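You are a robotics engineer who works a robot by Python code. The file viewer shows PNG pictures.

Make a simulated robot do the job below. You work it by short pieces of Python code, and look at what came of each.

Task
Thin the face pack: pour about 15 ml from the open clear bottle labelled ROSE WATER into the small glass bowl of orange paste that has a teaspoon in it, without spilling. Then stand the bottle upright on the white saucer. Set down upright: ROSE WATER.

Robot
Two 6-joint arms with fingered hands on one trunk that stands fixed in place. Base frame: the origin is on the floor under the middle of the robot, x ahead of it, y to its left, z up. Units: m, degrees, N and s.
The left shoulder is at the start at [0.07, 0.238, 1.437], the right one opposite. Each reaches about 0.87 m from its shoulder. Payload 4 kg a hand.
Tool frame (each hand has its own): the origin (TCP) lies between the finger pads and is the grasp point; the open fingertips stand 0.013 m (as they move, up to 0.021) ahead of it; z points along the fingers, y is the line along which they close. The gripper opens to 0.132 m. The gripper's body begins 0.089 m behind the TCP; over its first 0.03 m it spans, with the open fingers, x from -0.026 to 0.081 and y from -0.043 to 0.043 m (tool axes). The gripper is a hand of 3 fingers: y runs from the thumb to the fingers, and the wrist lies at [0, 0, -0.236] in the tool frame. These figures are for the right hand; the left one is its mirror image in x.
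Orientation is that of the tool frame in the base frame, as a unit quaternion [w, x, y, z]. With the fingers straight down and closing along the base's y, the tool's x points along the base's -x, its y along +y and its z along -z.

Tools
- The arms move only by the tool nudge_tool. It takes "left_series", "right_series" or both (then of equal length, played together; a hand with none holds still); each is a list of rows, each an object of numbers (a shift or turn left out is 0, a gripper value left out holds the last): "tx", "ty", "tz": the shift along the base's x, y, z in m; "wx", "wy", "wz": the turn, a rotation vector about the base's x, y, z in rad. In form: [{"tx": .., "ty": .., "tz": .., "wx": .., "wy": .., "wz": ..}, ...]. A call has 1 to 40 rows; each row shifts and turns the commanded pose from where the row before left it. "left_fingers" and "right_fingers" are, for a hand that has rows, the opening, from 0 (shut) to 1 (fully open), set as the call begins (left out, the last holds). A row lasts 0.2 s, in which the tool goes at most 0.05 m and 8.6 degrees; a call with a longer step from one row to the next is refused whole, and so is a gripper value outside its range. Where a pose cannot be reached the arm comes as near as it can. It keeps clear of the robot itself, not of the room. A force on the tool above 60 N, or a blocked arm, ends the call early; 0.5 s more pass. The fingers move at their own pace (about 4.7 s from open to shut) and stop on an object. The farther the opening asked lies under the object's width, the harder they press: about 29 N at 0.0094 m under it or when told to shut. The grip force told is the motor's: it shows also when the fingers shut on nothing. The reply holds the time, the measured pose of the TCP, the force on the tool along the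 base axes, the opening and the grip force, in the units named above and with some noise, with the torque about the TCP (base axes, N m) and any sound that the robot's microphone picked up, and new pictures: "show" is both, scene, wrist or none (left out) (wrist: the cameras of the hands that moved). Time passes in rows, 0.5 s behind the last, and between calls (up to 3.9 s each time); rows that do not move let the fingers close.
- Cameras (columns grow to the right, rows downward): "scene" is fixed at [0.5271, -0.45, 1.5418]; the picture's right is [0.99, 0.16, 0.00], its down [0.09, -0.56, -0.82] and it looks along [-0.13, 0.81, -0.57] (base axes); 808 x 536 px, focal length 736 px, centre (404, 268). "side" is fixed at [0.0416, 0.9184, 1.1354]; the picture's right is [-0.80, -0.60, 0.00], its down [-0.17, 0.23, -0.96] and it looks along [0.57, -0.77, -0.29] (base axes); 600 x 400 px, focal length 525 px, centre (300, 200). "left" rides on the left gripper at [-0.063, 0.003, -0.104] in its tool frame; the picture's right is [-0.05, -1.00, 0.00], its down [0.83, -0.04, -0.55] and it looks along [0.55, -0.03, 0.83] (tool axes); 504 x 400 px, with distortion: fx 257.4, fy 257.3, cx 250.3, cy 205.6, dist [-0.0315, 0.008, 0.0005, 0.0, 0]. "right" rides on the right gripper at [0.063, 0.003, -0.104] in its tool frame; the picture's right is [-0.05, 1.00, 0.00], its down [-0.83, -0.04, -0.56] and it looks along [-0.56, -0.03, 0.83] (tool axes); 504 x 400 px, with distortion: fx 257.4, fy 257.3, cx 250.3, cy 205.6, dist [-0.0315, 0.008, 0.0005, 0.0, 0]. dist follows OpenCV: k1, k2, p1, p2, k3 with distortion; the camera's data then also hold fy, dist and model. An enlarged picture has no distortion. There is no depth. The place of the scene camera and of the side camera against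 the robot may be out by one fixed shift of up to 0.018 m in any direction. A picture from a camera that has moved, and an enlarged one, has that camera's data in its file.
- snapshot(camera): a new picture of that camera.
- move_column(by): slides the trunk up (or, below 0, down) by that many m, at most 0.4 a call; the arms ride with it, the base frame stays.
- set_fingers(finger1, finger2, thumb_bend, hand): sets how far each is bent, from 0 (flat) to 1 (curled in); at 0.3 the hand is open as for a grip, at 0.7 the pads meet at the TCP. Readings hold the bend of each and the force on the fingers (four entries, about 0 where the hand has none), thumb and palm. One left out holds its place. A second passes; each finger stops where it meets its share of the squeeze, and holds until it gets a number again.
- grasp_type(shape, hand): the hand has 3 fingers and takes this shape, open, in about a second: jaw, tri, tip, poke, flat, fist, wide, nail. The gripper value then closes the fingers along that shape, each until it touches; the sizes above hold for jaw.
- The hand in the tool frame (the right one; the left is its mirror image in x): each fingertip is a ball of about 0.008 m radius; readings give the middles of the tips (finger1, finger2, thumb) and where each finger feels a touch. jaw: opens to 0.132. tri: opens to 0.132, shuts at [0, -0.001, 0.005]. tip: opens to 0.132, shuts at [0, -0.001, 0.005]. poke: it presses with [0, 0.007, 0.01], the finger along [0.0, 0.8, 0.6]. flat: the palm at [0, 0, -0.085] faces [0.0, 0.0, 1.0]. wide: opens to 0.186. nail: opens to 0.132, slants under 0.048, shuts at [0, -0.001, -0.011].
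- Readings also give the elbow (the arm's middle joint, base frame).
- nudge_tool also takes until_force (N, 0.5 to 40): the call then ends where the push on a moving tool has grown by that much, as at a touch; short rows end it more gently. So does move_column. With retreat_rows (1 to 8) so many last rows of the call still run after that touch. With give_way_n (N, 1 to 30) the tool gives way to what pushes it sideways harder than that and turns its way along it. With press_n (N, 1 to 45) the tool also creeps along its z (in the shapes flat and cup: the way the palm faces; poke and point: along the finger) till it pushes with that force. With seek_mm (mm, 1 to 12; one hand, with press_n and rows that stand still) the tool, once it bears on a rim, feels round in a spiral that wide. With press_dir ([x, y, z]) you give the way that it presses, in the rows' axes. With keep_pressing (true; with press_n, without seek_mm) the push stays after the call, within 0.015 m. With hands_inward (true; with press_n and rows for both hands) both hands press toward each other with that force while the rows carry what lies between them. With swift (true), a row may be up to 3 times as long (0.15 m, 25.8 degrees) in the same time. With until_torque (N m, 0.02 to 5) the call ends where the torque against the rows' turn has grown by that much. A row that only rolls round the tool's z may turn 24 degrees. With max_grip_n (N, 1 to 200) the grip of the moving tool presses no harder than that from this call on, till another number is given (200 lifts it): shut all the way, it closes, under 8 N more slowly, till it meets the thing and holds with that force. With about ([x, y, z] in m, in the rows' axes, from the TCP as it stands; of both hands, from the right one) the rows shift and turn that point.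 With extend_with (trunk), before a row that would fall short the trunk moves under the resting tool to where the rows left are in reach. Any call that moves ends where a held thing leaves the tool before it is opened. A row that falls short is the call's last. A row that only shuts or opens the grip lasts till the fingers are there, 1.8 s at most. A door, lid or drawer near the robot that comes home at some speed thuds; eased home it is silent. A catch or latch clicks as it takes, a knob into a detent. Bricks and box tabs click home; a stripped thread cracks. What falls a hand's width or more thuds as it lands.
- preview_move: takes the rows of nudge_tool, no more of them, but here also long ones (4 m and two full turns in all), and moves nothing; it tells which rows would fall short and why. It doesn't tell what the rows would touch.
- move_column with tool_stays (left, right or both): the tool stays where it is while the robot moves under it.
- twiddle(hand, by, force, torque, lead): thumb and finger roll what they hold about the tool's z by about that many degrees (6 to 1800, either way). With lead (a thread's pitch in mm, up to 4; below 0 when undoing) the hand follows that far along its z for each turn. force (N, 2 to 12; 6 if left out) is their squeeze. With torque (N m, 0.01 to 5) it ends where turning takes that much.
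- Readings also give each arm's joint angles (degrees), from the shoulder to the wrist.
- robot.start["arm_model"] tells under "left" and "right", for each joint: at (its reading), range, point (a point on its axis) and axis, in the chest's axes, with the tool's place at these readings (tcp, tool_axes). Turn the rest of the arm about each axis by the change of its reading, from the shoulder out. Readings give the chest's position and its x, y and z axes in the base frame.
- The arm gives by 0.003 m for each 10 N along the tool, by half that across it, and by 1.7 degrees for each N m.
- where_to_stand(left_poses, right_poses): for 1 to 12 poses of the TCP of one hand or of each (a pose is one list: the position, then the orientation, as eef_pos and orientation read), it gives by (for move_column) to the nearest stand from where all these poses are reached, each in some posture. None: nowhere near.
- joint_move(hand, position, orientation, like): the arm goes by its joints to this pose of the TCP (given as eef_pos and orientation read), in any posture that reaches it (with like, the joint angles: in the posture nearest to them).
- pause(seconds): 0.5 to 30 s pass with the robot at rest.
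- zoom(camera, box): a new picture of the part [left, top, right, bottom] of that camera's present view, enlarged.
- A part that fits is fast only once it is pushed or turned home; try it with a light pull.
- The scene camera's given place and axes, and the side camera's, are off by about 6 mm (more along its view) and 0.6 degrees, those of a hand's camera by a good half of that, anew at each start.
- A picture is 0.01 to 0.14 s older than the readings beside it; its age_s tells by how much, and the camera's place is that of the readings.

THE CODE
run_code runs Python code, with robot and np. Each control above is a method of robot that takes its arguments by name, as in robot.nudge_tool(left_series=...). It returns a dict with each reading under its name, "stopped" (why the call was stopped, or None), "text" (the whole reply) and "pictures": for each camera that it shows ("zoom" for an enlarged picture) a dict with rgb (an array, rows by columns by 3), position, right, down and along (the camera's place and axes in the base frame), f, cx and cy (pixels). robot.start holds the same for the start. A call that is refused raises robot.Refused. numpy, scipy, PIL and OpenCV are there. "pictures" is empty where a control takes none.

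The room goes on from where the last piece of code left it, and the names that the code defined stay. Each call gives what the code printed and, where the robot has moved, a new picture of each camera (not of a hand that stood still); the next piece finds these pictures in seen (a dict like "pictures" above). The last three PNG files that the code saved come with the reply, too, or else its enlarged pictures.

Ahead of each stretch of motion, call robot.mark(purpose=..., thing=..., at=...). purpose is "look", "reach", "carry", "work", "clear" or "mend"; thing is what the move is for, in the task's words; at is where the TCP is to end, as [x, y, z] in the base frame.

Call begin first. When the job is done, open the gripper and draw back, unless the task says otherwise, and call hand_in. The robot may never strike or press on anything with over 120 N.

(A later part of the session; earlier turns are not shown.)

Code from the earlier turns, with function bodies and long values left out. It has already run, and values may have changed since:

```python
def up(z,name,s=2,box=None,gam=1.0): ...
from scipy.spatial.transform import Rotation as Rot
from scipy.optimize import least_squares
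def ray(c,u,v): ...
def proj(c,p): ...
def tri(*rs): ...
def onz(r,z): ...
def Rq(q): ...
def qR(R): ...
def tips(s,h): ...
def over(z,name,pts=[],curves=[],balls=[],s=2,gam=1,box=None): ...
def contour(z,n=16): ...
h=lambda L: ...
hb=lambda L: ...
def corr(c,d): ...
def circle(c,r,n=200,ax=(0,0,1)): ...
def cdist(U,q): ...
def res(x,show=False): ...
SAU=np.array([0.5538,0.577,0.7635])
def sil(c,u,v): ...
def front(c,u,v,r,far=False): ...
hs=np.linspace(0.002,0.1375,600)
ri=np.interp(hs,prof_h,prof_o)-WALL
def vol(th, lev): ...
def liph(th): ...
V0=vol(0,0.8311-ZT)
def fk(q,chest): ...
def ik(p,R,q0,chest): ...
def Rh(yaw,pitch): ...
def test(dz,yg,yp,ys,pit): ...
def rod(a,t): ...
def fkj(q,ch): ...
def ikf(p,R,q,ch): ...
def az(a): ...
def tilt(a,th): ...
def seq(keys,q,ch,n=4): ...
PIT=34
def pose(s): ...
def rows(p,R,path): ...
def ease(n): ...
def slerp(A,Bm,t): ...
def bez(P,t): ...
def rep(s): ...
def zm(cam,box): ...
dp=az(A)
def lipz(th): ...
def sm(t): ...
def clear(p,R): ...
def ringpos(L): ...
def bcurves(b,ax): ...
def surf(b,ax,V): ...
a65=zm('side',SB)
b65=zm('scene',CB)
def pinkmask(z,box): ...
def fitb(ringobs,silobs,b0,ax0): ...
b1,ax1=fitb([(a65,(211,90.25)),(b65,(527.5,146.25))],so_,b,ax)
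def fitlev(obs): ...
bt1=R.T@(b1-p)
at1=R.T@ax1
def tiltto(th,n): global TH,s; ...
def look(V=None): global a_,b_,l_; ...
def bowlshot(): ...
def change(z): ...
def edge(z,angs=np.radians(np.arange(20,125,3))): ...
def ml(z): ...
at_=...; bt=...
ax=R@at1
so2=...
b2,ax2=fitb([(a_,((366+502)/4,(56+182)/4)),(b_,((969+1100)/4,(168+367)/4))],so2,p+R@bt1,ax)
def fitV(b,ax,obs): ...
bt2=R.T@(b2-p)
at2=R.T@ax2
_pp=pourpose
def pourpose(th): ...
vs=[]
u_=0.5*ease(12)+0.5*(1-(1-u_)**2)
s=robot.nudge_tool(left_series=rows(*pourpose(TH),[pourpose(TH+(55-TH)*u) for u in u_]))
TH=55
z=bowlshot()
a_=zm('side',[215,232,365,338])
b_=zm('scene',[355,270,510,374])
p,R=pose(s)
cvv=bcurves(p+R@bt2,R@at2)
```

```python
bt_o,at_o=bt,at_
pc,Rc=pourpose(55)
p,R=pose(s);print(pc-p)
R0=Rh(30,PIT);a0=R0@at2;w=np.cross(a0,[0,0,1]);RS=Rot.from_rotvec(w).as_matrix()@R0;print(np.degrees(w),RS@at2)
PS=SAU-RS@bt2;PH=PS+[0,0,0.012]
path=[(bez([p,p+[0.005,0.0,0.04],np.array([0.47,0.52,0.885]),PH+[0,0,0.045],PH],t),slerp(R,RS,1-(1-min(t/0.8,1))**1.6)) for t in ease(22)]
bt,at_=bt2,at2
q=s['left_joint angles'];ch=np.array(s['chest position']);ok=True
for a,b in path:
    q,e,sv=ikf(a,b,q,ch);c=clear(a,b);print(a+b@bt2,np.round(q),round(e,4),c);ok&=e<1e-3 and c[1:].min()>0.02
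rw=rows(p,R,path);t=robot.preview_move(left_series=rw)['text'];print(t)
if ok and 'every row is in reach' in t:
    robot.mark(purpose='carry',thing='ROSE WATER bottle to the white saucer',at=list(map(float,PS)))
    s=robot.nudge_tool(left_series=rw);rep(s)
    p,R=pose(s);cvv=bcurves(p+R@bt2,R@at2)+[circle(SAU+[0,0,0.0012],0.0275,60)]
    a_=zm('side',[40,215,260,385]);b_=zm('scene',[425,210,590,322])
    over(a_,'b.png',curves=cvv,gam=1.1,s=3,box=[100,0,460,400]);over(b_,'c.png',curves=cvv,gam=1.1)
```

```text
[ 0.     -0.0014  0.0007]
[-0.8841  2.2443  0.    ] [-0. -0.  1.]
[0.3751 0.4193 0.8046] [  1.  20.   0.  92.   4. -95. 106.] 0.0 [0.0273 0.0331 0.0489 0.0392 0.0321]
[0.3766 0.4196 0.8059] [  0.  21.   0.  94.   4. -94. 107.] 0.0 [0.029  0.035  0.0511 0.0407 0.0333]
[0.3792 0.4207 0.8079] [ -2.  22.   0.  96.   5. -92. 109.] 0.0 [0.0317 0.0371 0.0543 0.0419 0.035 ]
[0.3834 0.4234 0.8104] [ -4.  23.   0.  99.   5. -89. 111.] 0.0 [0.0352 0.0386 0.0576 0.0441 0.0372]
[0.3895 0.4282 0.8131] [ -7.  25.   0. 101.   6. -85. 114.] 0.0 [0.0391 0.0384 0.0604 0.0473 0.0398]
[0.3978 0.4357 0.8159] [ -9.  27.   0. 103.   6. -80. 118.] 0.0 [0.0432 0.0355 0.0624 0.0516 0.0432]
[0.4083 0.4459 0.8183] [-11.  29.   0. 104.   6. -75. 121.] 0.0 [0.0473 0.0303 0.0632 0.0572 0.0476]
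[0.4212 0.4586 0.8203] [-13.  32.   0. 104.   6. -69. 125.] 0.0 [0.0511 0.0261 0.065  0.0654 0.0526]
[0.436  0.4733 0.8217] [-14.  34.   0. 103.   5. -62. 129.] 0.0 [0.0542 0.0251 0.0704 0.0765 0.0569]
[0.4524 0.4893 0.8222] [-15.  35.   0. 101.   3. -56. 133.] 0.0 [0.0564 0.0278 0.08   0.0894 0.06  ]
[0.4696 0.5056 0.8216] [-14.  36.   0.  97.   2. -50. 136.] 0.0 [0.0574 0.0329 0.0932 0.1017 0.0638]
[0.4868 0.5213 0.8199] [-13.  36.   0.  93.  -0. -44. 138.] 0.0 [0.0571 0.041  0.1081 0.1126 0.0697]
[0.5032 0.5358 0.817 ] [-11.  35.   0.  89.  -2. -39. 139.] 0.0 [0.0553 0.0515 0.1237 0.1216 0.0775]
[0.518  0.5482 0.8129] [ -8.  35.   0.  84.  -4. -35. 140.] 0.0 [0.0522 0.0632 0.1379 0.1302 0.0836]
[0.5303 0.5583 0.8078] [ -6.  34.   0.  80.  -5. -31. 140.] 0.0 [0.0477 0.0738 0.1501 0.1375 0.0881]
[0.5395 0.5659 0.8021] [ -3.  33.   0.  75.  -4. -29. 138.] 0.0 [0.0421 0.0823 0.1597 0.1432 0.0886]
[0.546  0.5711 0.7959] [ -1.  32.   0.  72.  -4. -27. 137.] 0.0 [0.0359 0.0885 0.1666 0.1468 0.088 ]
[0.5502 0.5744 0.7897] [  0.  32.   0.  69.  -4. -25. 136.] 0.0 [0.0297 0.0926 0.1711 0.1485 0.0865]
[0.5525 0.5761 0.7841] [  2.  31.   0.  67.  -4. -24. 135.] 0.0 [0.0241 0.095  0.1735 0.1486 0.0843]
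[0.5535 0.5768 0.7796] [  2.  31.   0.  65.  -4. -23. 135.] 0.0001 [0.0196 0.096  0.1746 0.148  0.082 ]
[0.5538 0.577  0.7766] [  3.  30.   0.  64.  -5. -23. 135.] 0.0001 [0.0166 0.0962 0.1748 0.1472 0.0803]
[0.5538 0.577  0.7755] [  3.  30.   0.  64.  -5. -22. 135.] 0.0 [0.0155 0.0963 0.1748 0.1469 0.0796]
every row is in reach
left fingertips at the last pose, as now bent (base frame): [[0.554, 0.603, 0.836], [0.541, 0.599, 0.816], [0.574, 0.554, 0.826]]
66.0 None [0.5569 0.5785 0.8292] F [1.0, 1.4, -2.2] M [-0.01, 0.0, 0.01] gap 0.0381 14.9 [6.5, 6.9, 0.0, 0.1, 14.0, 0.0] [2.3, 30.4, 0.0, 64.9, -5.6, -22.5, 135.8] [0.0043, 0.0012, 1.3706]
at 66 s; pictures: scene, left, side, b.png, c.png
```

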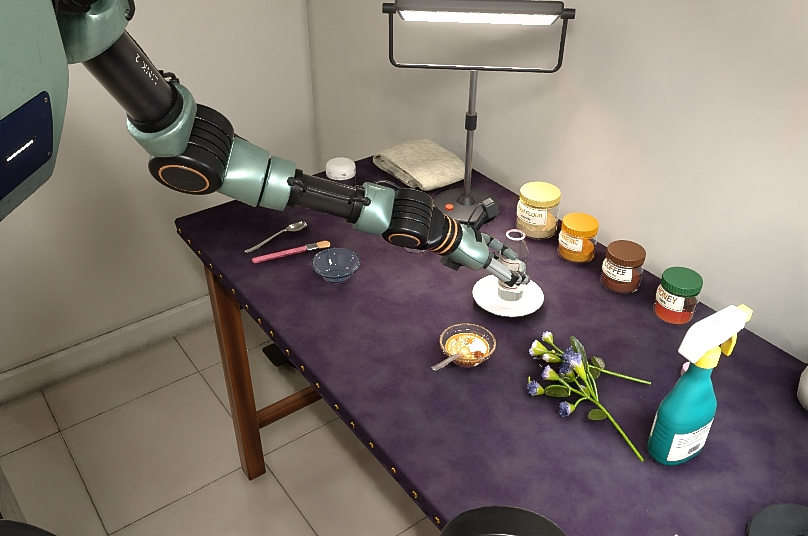

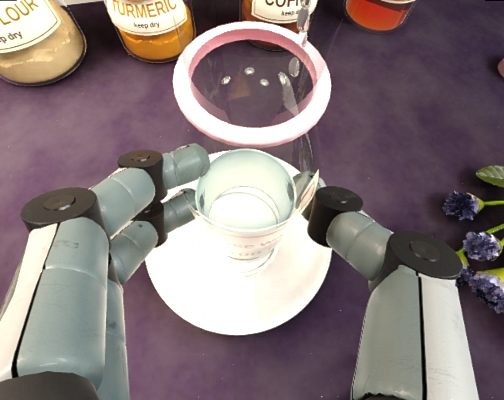

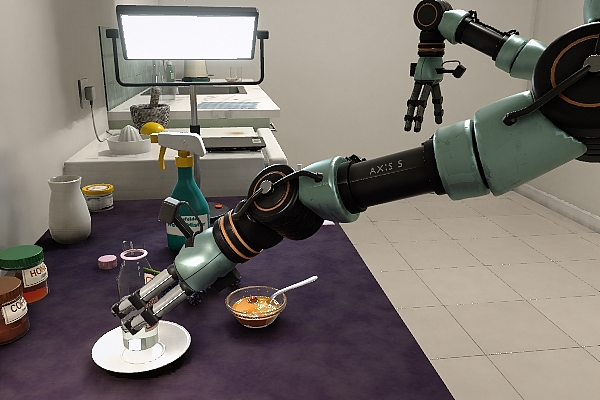

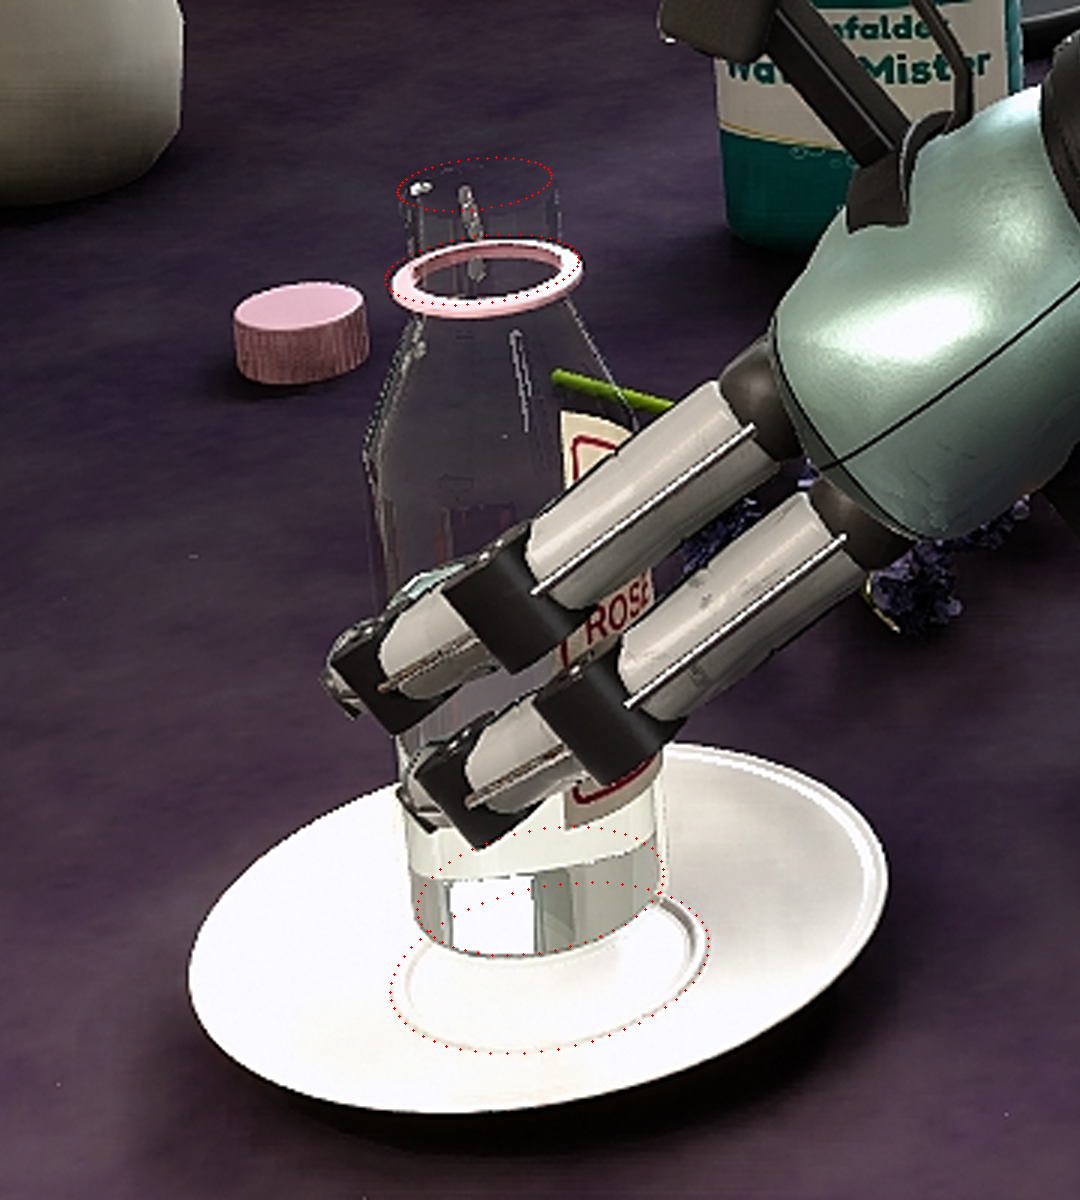

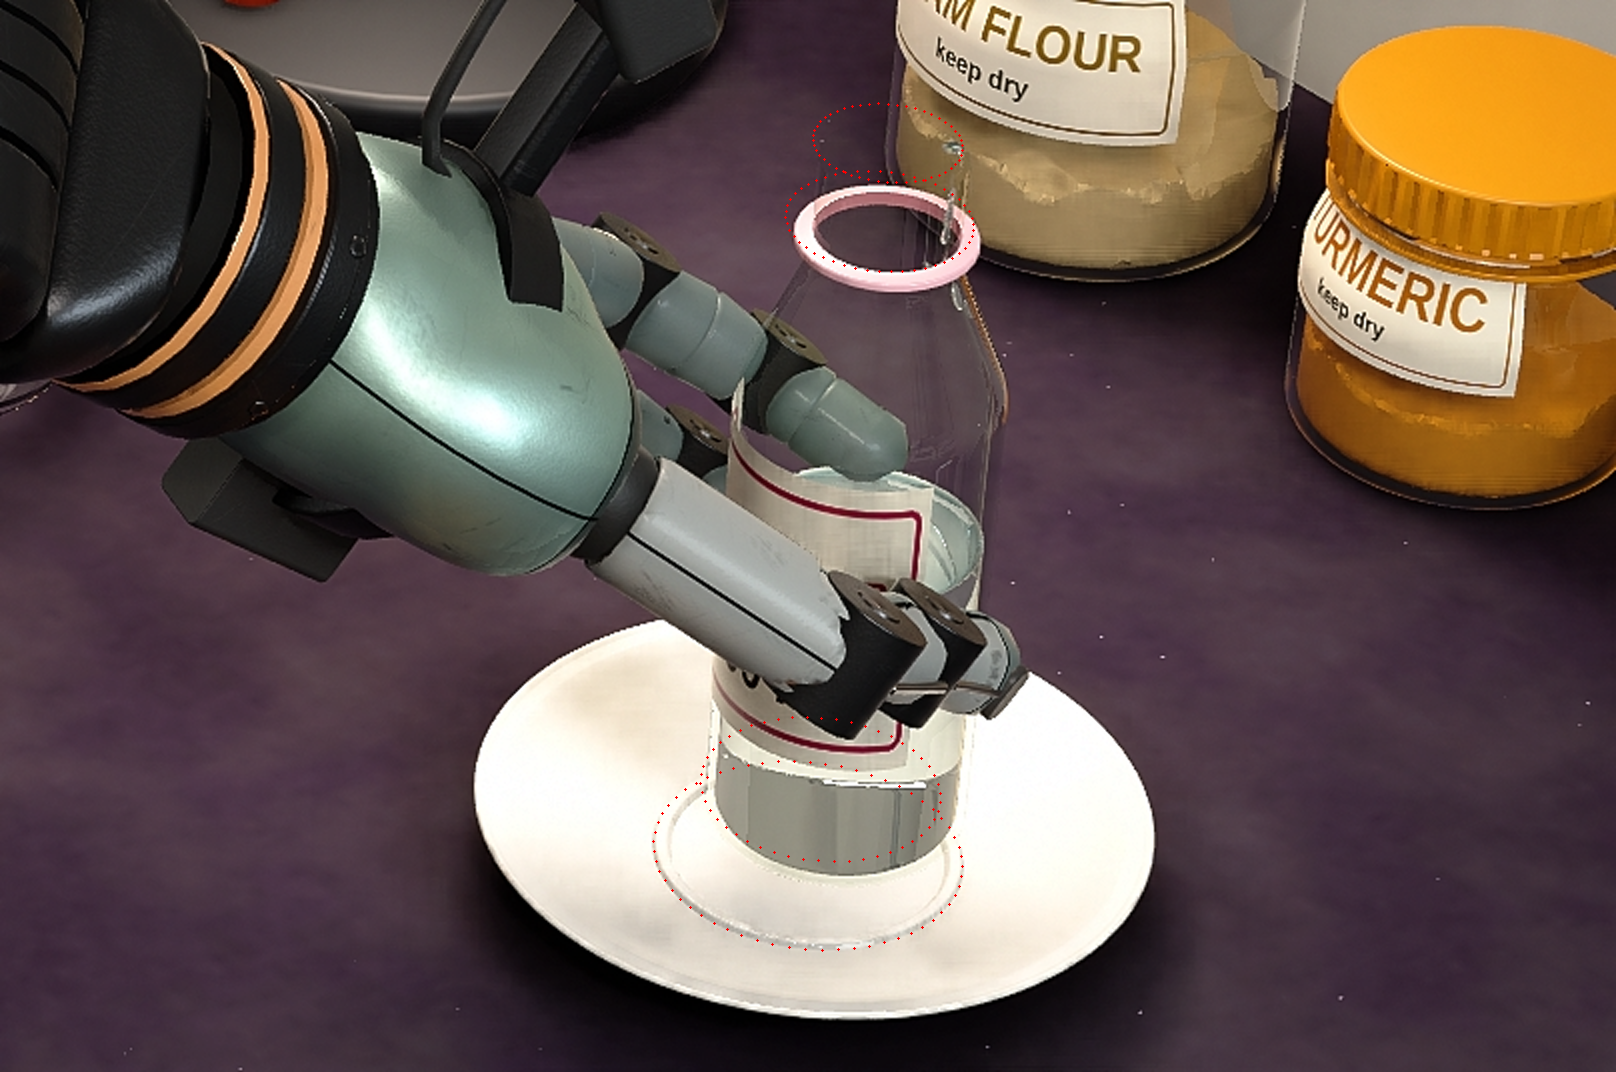

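```python
ob=[(a_,[(100+u/3,v/3) for u,v in((413,915),(500,958),(600,938),(660,880))]),(b_,h([(715,800),(760,855),(840,876),(920,858),(954,815)]))]
def f(x):
    r=[]
    for c,us in ob:
        U=proj(c,circle(x/1000,0.0211,720));r+=[cdist(U,np.array(u))/c['f']*np.linalg.norm(SAU-c['position'])*1000 for u in us]
    return r
so=least_squares(f,(SAU+[0,0,0.0145])*1000);bc=so.x/1000
rc,e=tri(ray(a_,100+486/3,279/3),ray(b_,887/2,238/2));print(bc,np.round(so.fun,2),rc,e,p+R@bt2,SAU)
ax3=(rc-bc)/np.linalg.norm(rc-bc);print(np.degrees(ax3[:2]))
```

```text
[0.5574 0.5759 0.7774] [ 0.25 -0.05  0.05  0.31 -0.07  0.08  0.08 -0.23  0.17] [0.5558 0.5758 0.8966] [0.0001, 0.0001] [0.5548 0.5769 0.7772] [0.5538 0.577  0.7635]
[-0.7647 -0.066 ]
at 66 s; pictures: none, as the robot has not moved
```

```python
p,R=pose(s);foot=bc-0.0025*ax3
rw=[dict(tx=-0.0012,ty=0.00037,tz=-0.002,wy=float(np.radians(0.7)/3))]*3+[dict(tz=-0.0012)]*2+[dict(tz=-0.0008)]*9
s=robot.nudge_tool(left_series=rw,about=list(map(float,foot-p)),until_force=3);rep(s);print(s['text'][:400])
a_=zm('side',[80,305,200,385]);b_=zm('scene',[440,225,580,322])
up(a_,'b.png',2,gam=1.5);up(b_,'c.png',2,gam=1.2)
```

```text
68.6 stopped in row 11 (left hand): the force on the tool changed by as much as was asked; the commanded pose now lies on the row's line, as far along as the tool got [0.5532 0.5779 0.8181] F [-0.1, 0.2, 0.0] M [-0.01, -0.04, 0.03] gap 0.0381 15.1 [6.6, 7.2, 0.1, 0.1, 14.0, 0.0] [2.8, 29.8, 0.0, 62.9, -5.8, -21.4, 135.3] [0.0041, 0.001, 1.3705]
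time_s: 68.6
left_eef_pos: [0.5532, 0.5779, 0.8181]
left_orientation: [0.432, -0.23, 0.864, 0.119]
left_ft_force: [-0.1, 0.2, 0.0]
left_moment: [-0.01, -0.04, 0.03]
left_finger_gap: 0.0381
left_gripper_force: 15.1
left_shape: jaw
left_bend: [0.61, 0.58, 0.58]
left_finger forces: [6.6, 7.2, 0.1, 0.1, 14.0, 0.0]
left_fingertips: [[-0.0126, 0.0243, 0.0052], [0.0121, 0.0261, 0.0045], [0.0003, -0.0281,
at 69 s; pictures: scene, left, side, b.png, c.png
```

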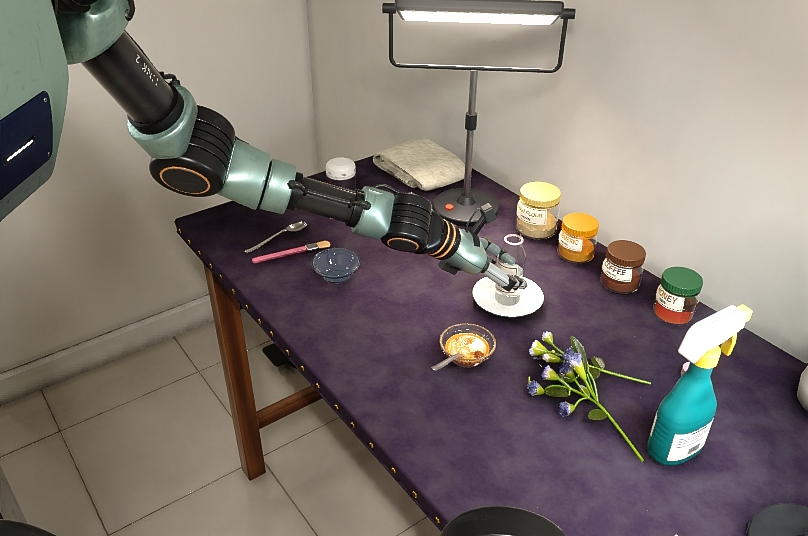

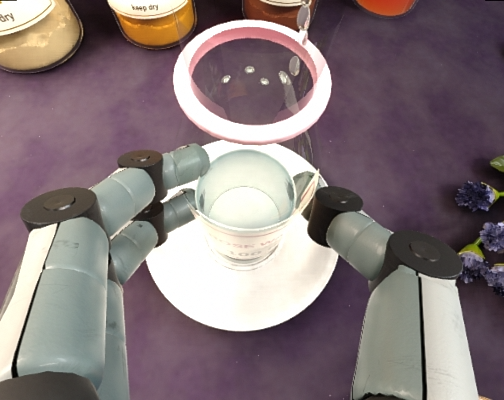

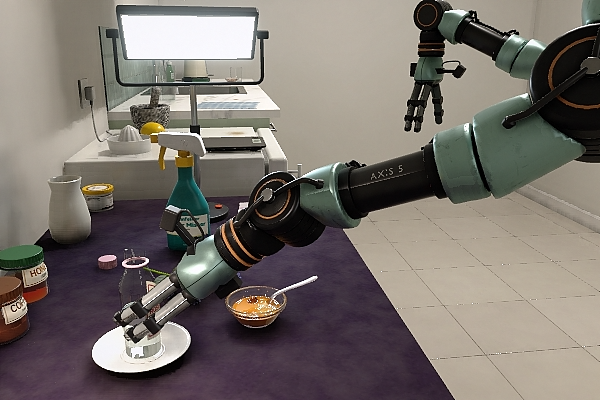

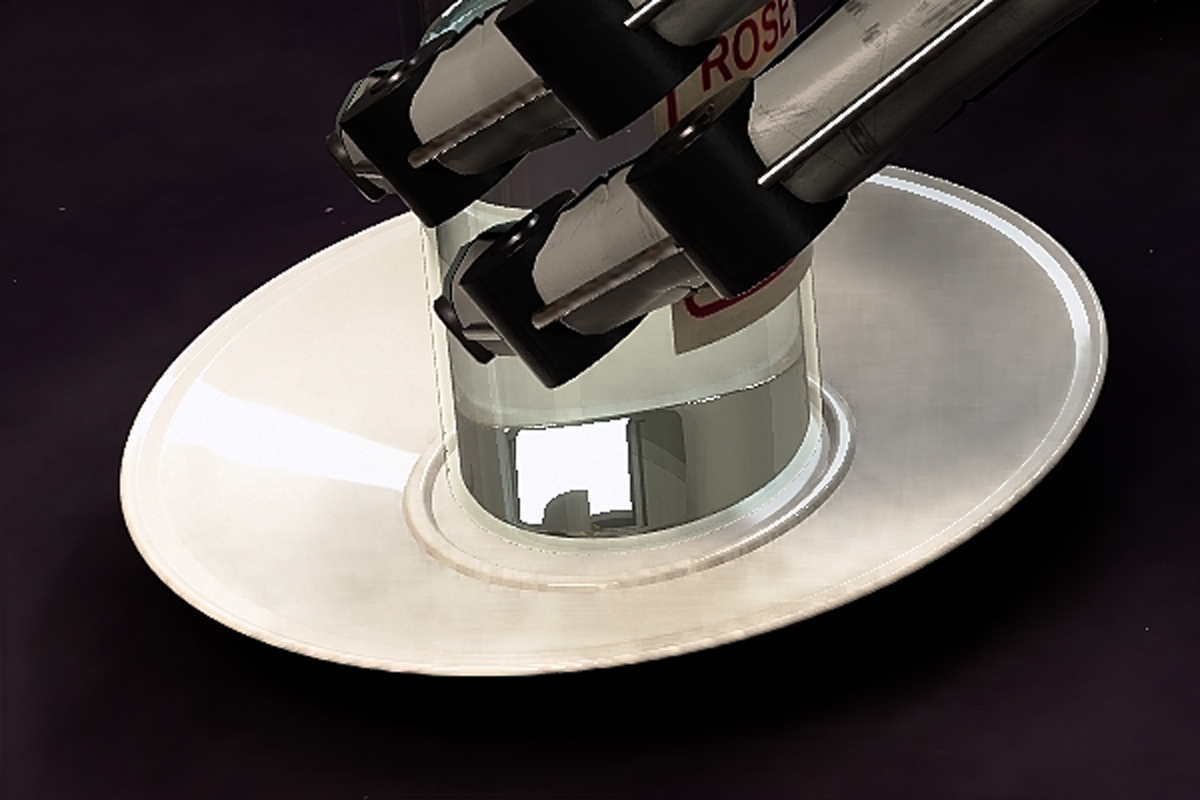

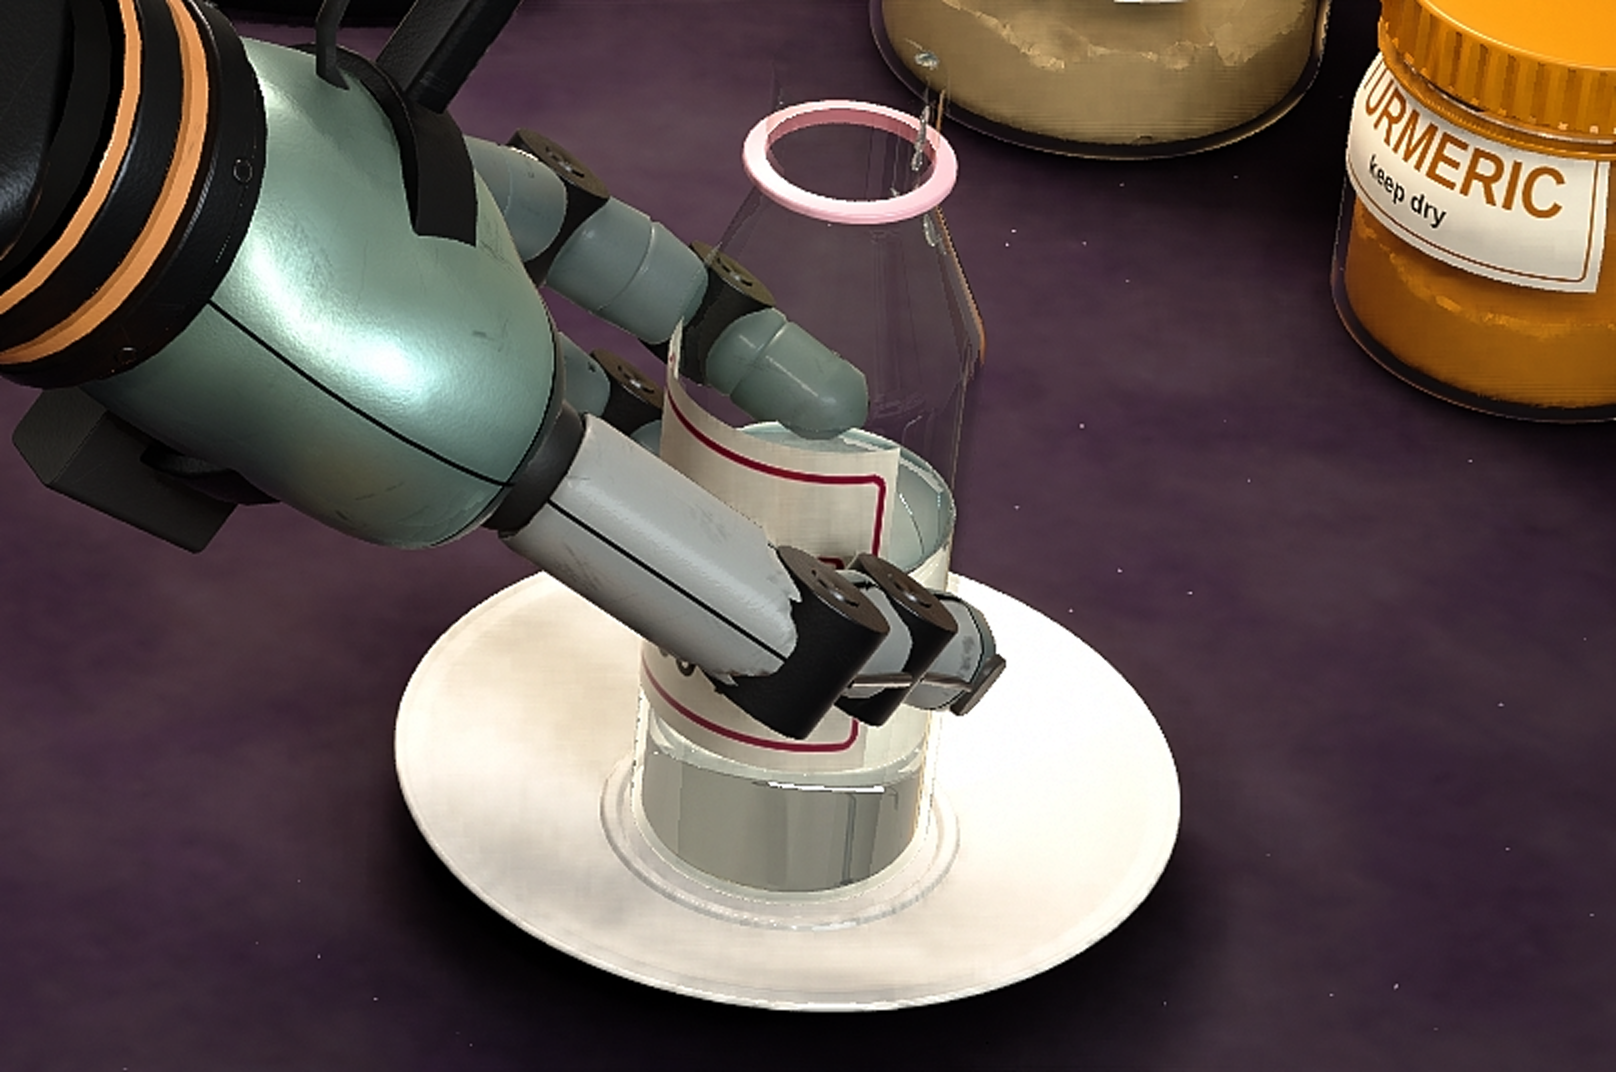

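```python
p,R=pose(s);END=p-0.14*R[:,2]+[0,0,0.03]
robot.mark(purpose='clear',thing='ROSE WATER bottle',at=list(map(float,END)))
rw=rows(p,R,[(bez([p,p-0.08*R[:,2],END],t),R) for t in ease(10)])
print(robot.preview_move(left_series=rw)['text'])
s=robot.nudge_tool(left_series=[{'tx':0}],left_fingers=0.6);rep(s)
if s['left_finger_gap']>0.06:
    s=robot.nudge_tool(left_series=rw,left_fingers=1.0);rep(s)
a_=zm('side',[40,225,260,385]);b_=zm('scene',[440,222,580,322]);c_=zm('scene',[390,290,560,400])
up(a_,'a.png',3,box=[100,0,460,400]);up(b_,'b.png',2);up(c_,'c.png',2,gam=0.7);print(ml(bowlshot()))
```

```text
every row is in reach
left fingertips at the last pose, as now bent (base frame): [[0.455, 0.548, 0.939], [0.441, 0.544, 0.92], [0.474, 0.499, 0.93]]
70.0 None [0.5534 0.578  0.8184] F [-0.1, -0.1, 0.3] M [0.02, 0.0, 0.01] gap 0.0775 0.1 [0.0, 0.0, 0.0, 0.1, 0.0, 0.0] [2.8, 29.8, 0.0, 62.9, -5.7, -21.4, 135.3] [0.004, 0.0009, 1.3706]
72.5 None [0.4564 0.5223 0.933 ] F [0.1, 0.1, 0.5] M [-0.02, 0.02, -0.02] gap 0.1318 0.0 [0.0, 0.0, 0.0, 0.0, 0.0, 0.0] [-28.8, 50.7, 0.0, 109.5, -8.8, -45.6, 164.6] [0.0025, 0.002, 1.3717]
(4.75, 14.9)
at 72 s; pictures: scene, left, side, a.png, b.png, c.png
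```

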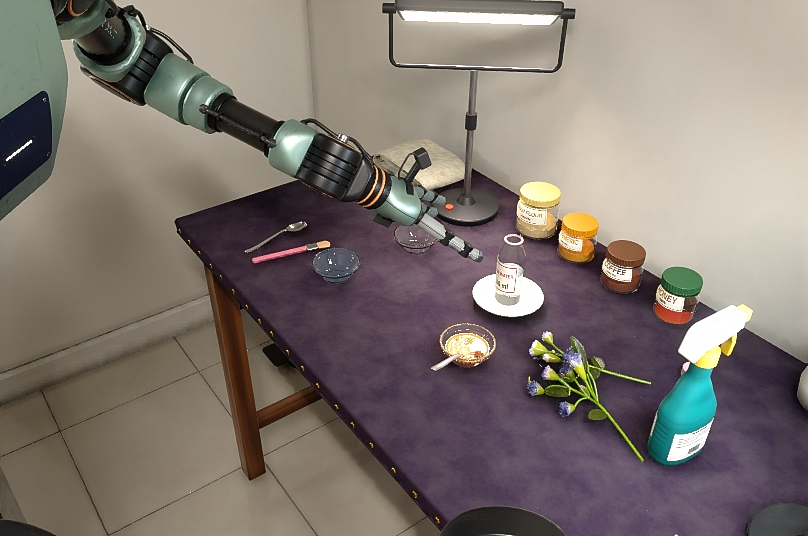

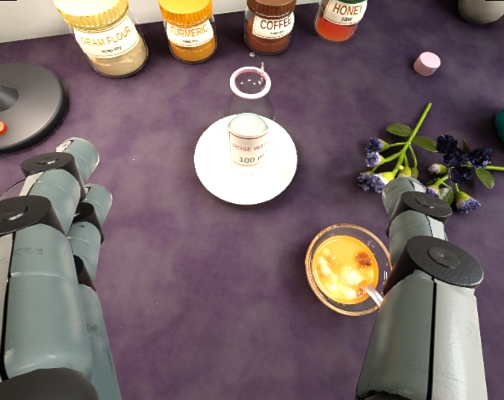

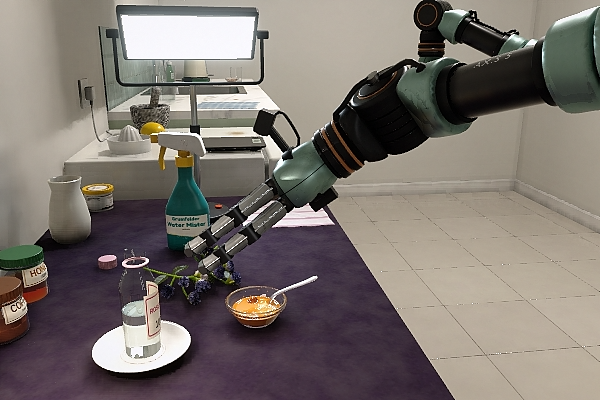

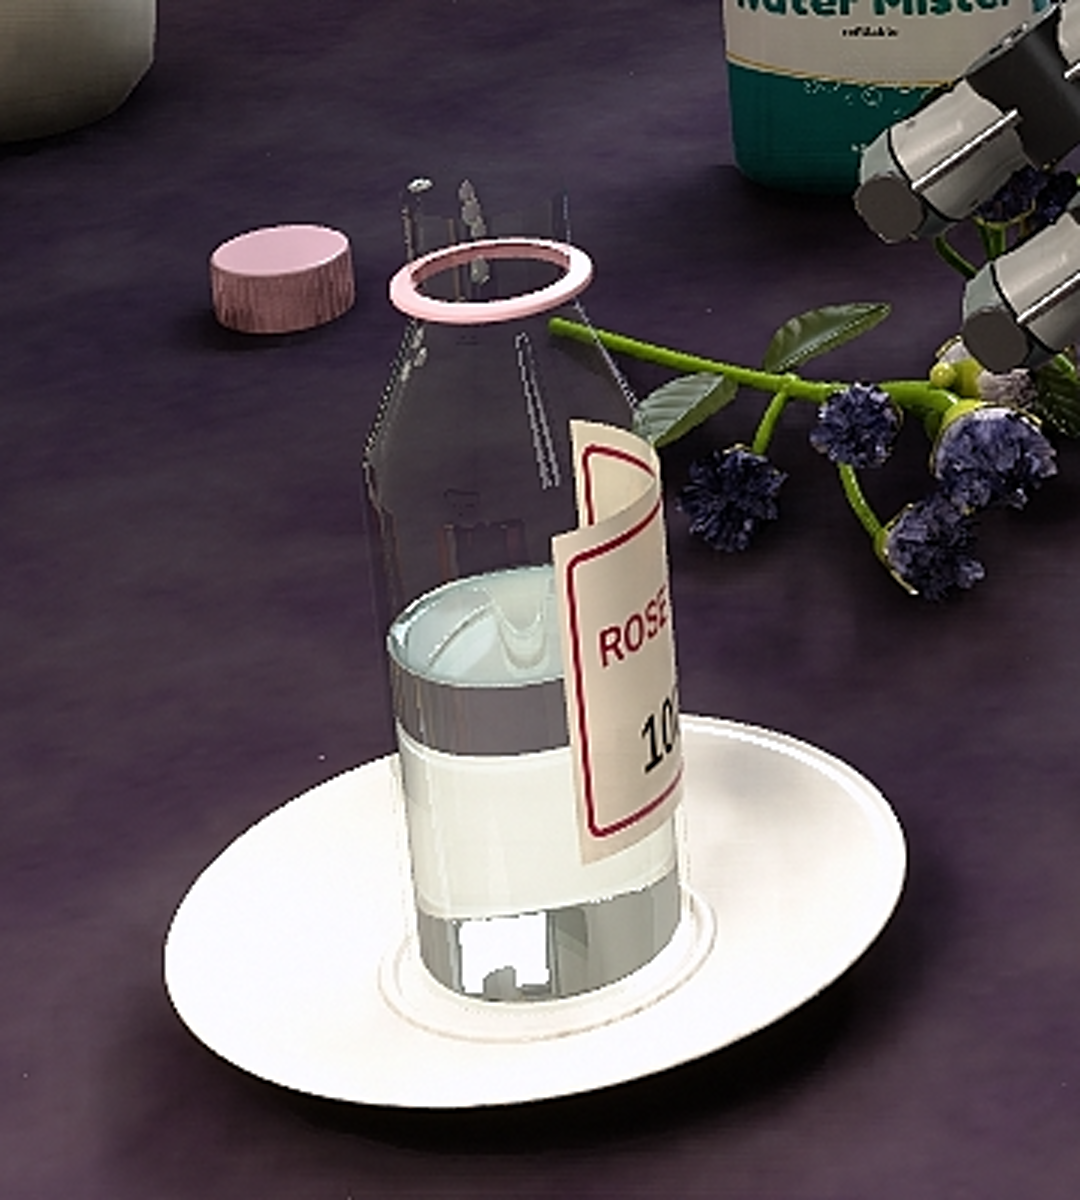

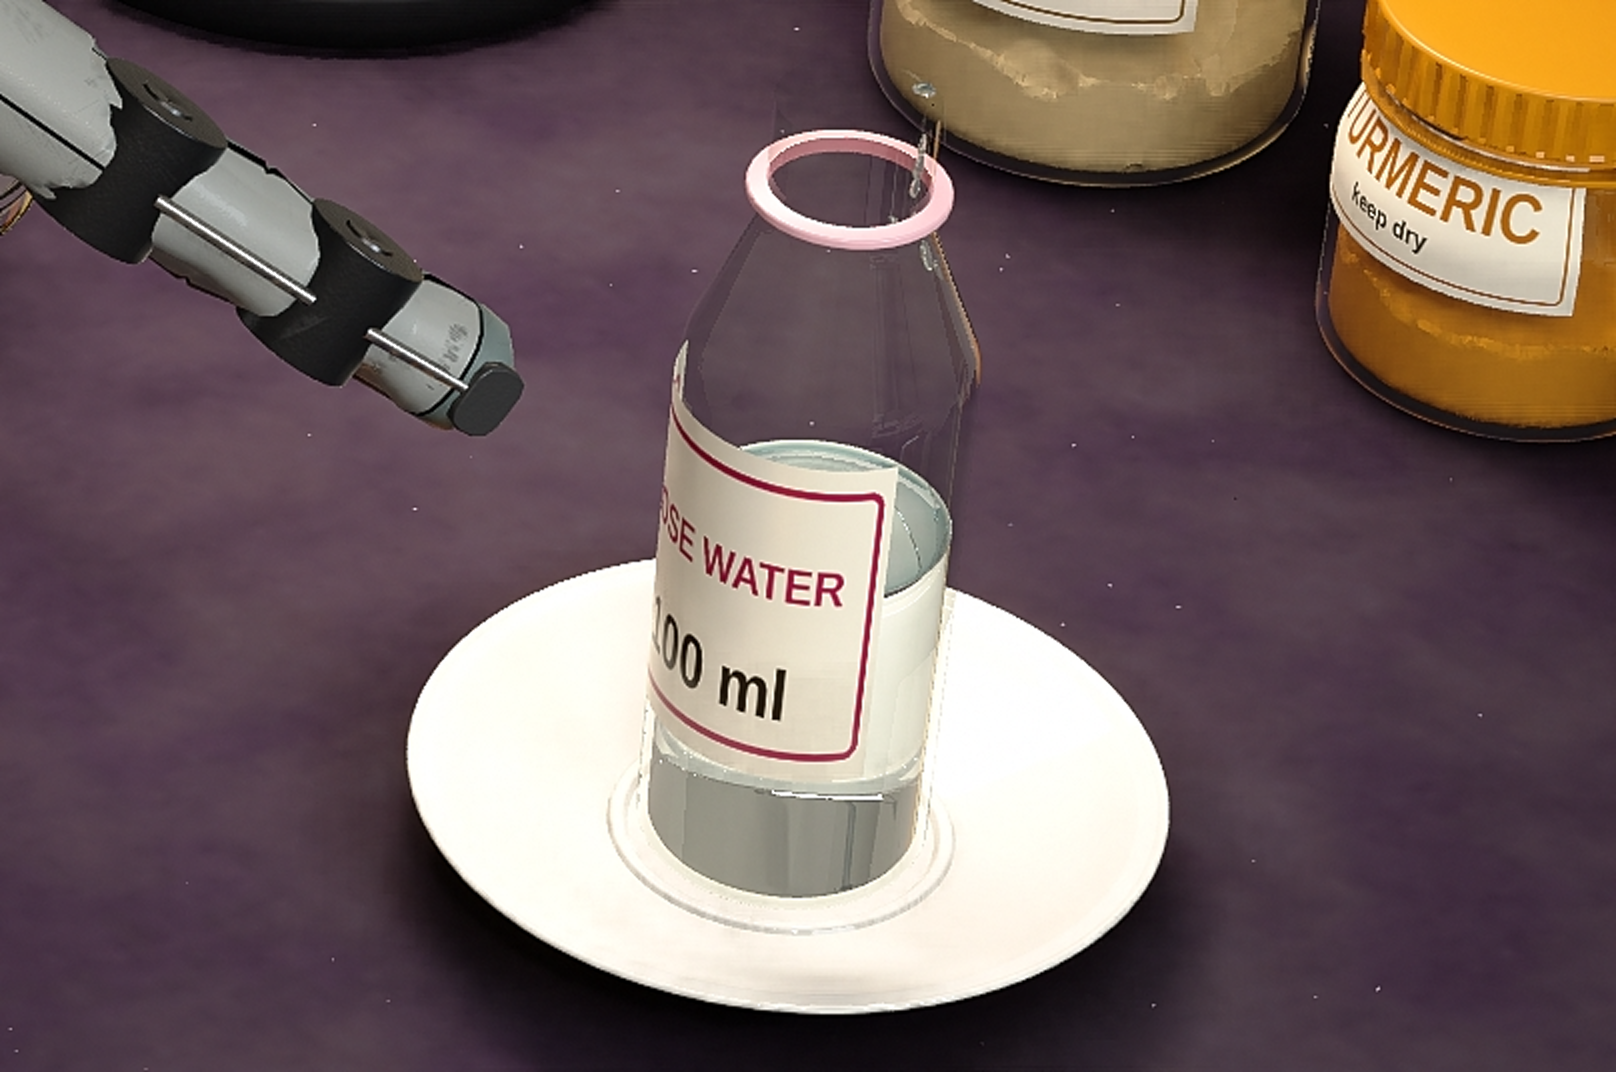

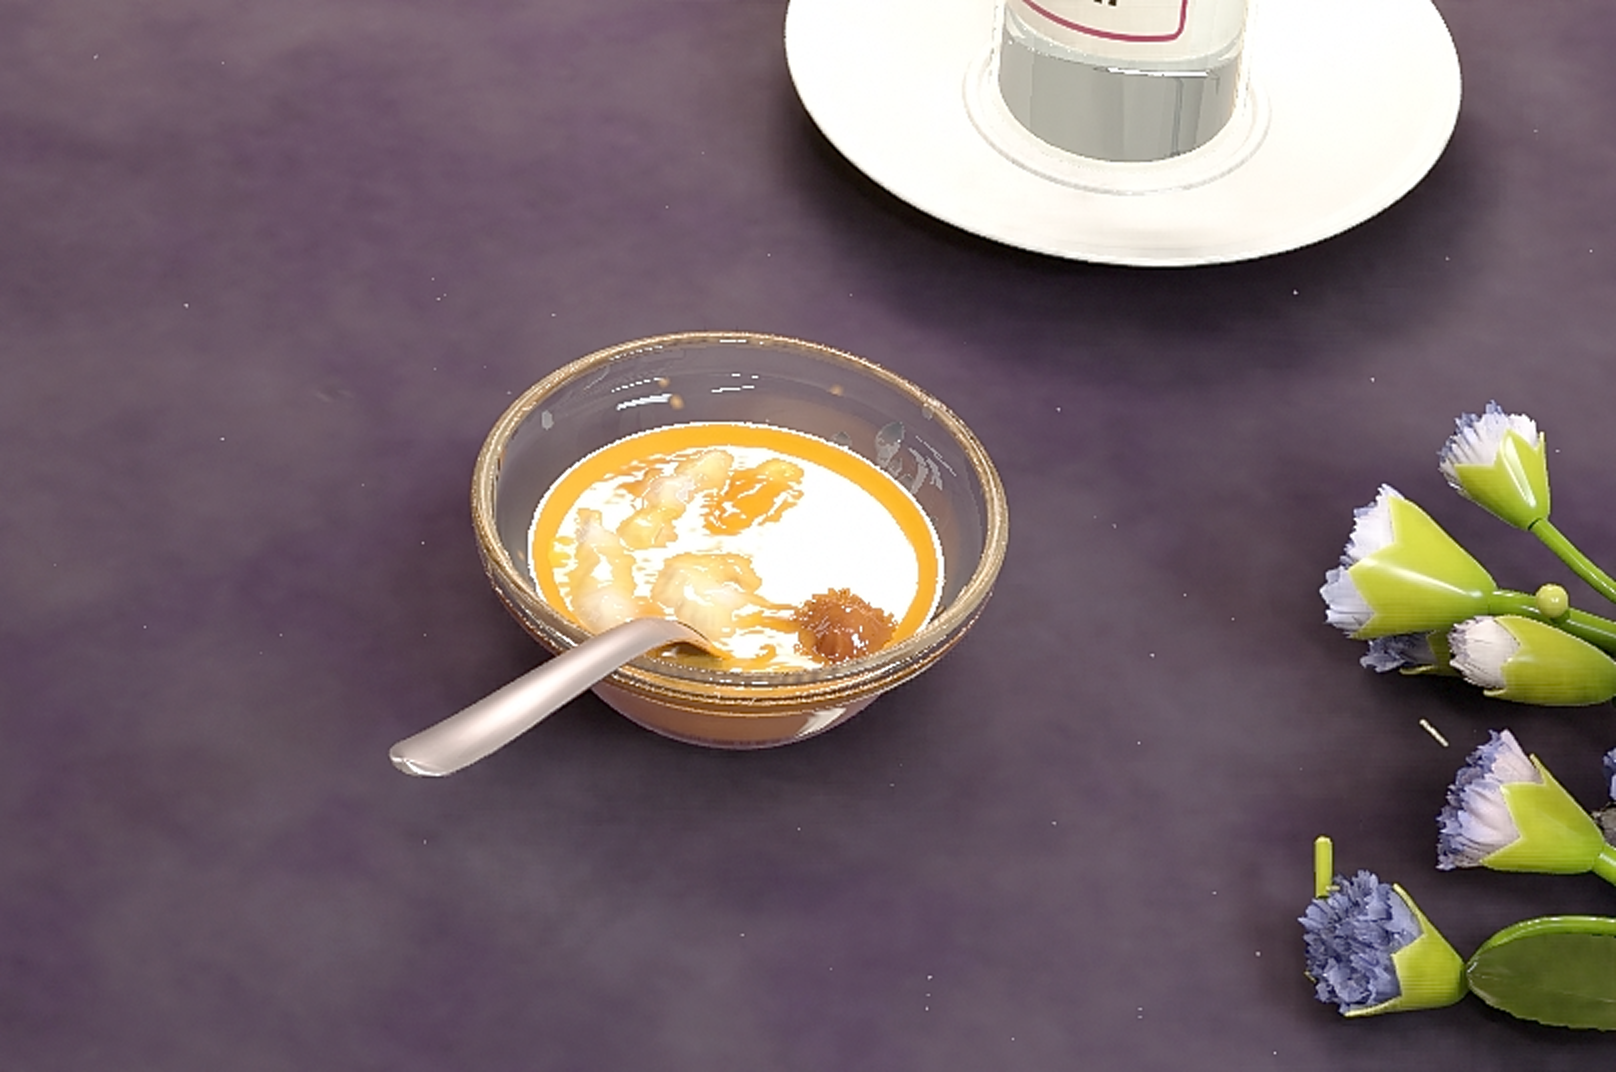

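```python
ob=[(a_,[(100+u/3,v/3) for u,v in((388,640),(490,686),(540,565),(440,590))]),(b_,h([(800,440),(951,530),(900,592),(920,478)]))]
so=least_squares(f,(SAU+[0,0,0.06])*1000);lc=so.x/1000
rc,e=tri(ray(a_,100+492/3,281/3),ray(b_,850/2,189/2))
drop=(rc[2]-lc[2])-(0.8821-0.8311);print(lc,np.round(so.fun,2),rc,drop,drop*np.pi*0.0214**2*1e6)
```

```text
[0.5539 0.5761 0.8257] [-0.12 -0.11 -0.09 -0.23  0.46 -0.04  0.4   0.19] [0.5537 0.576  0.887 ] 0.010359024819196816 14.903775258366302
at 72 s; pictures: none, as the robot has not moved
```

Request:
hand_in()

```text
Handed in.
```

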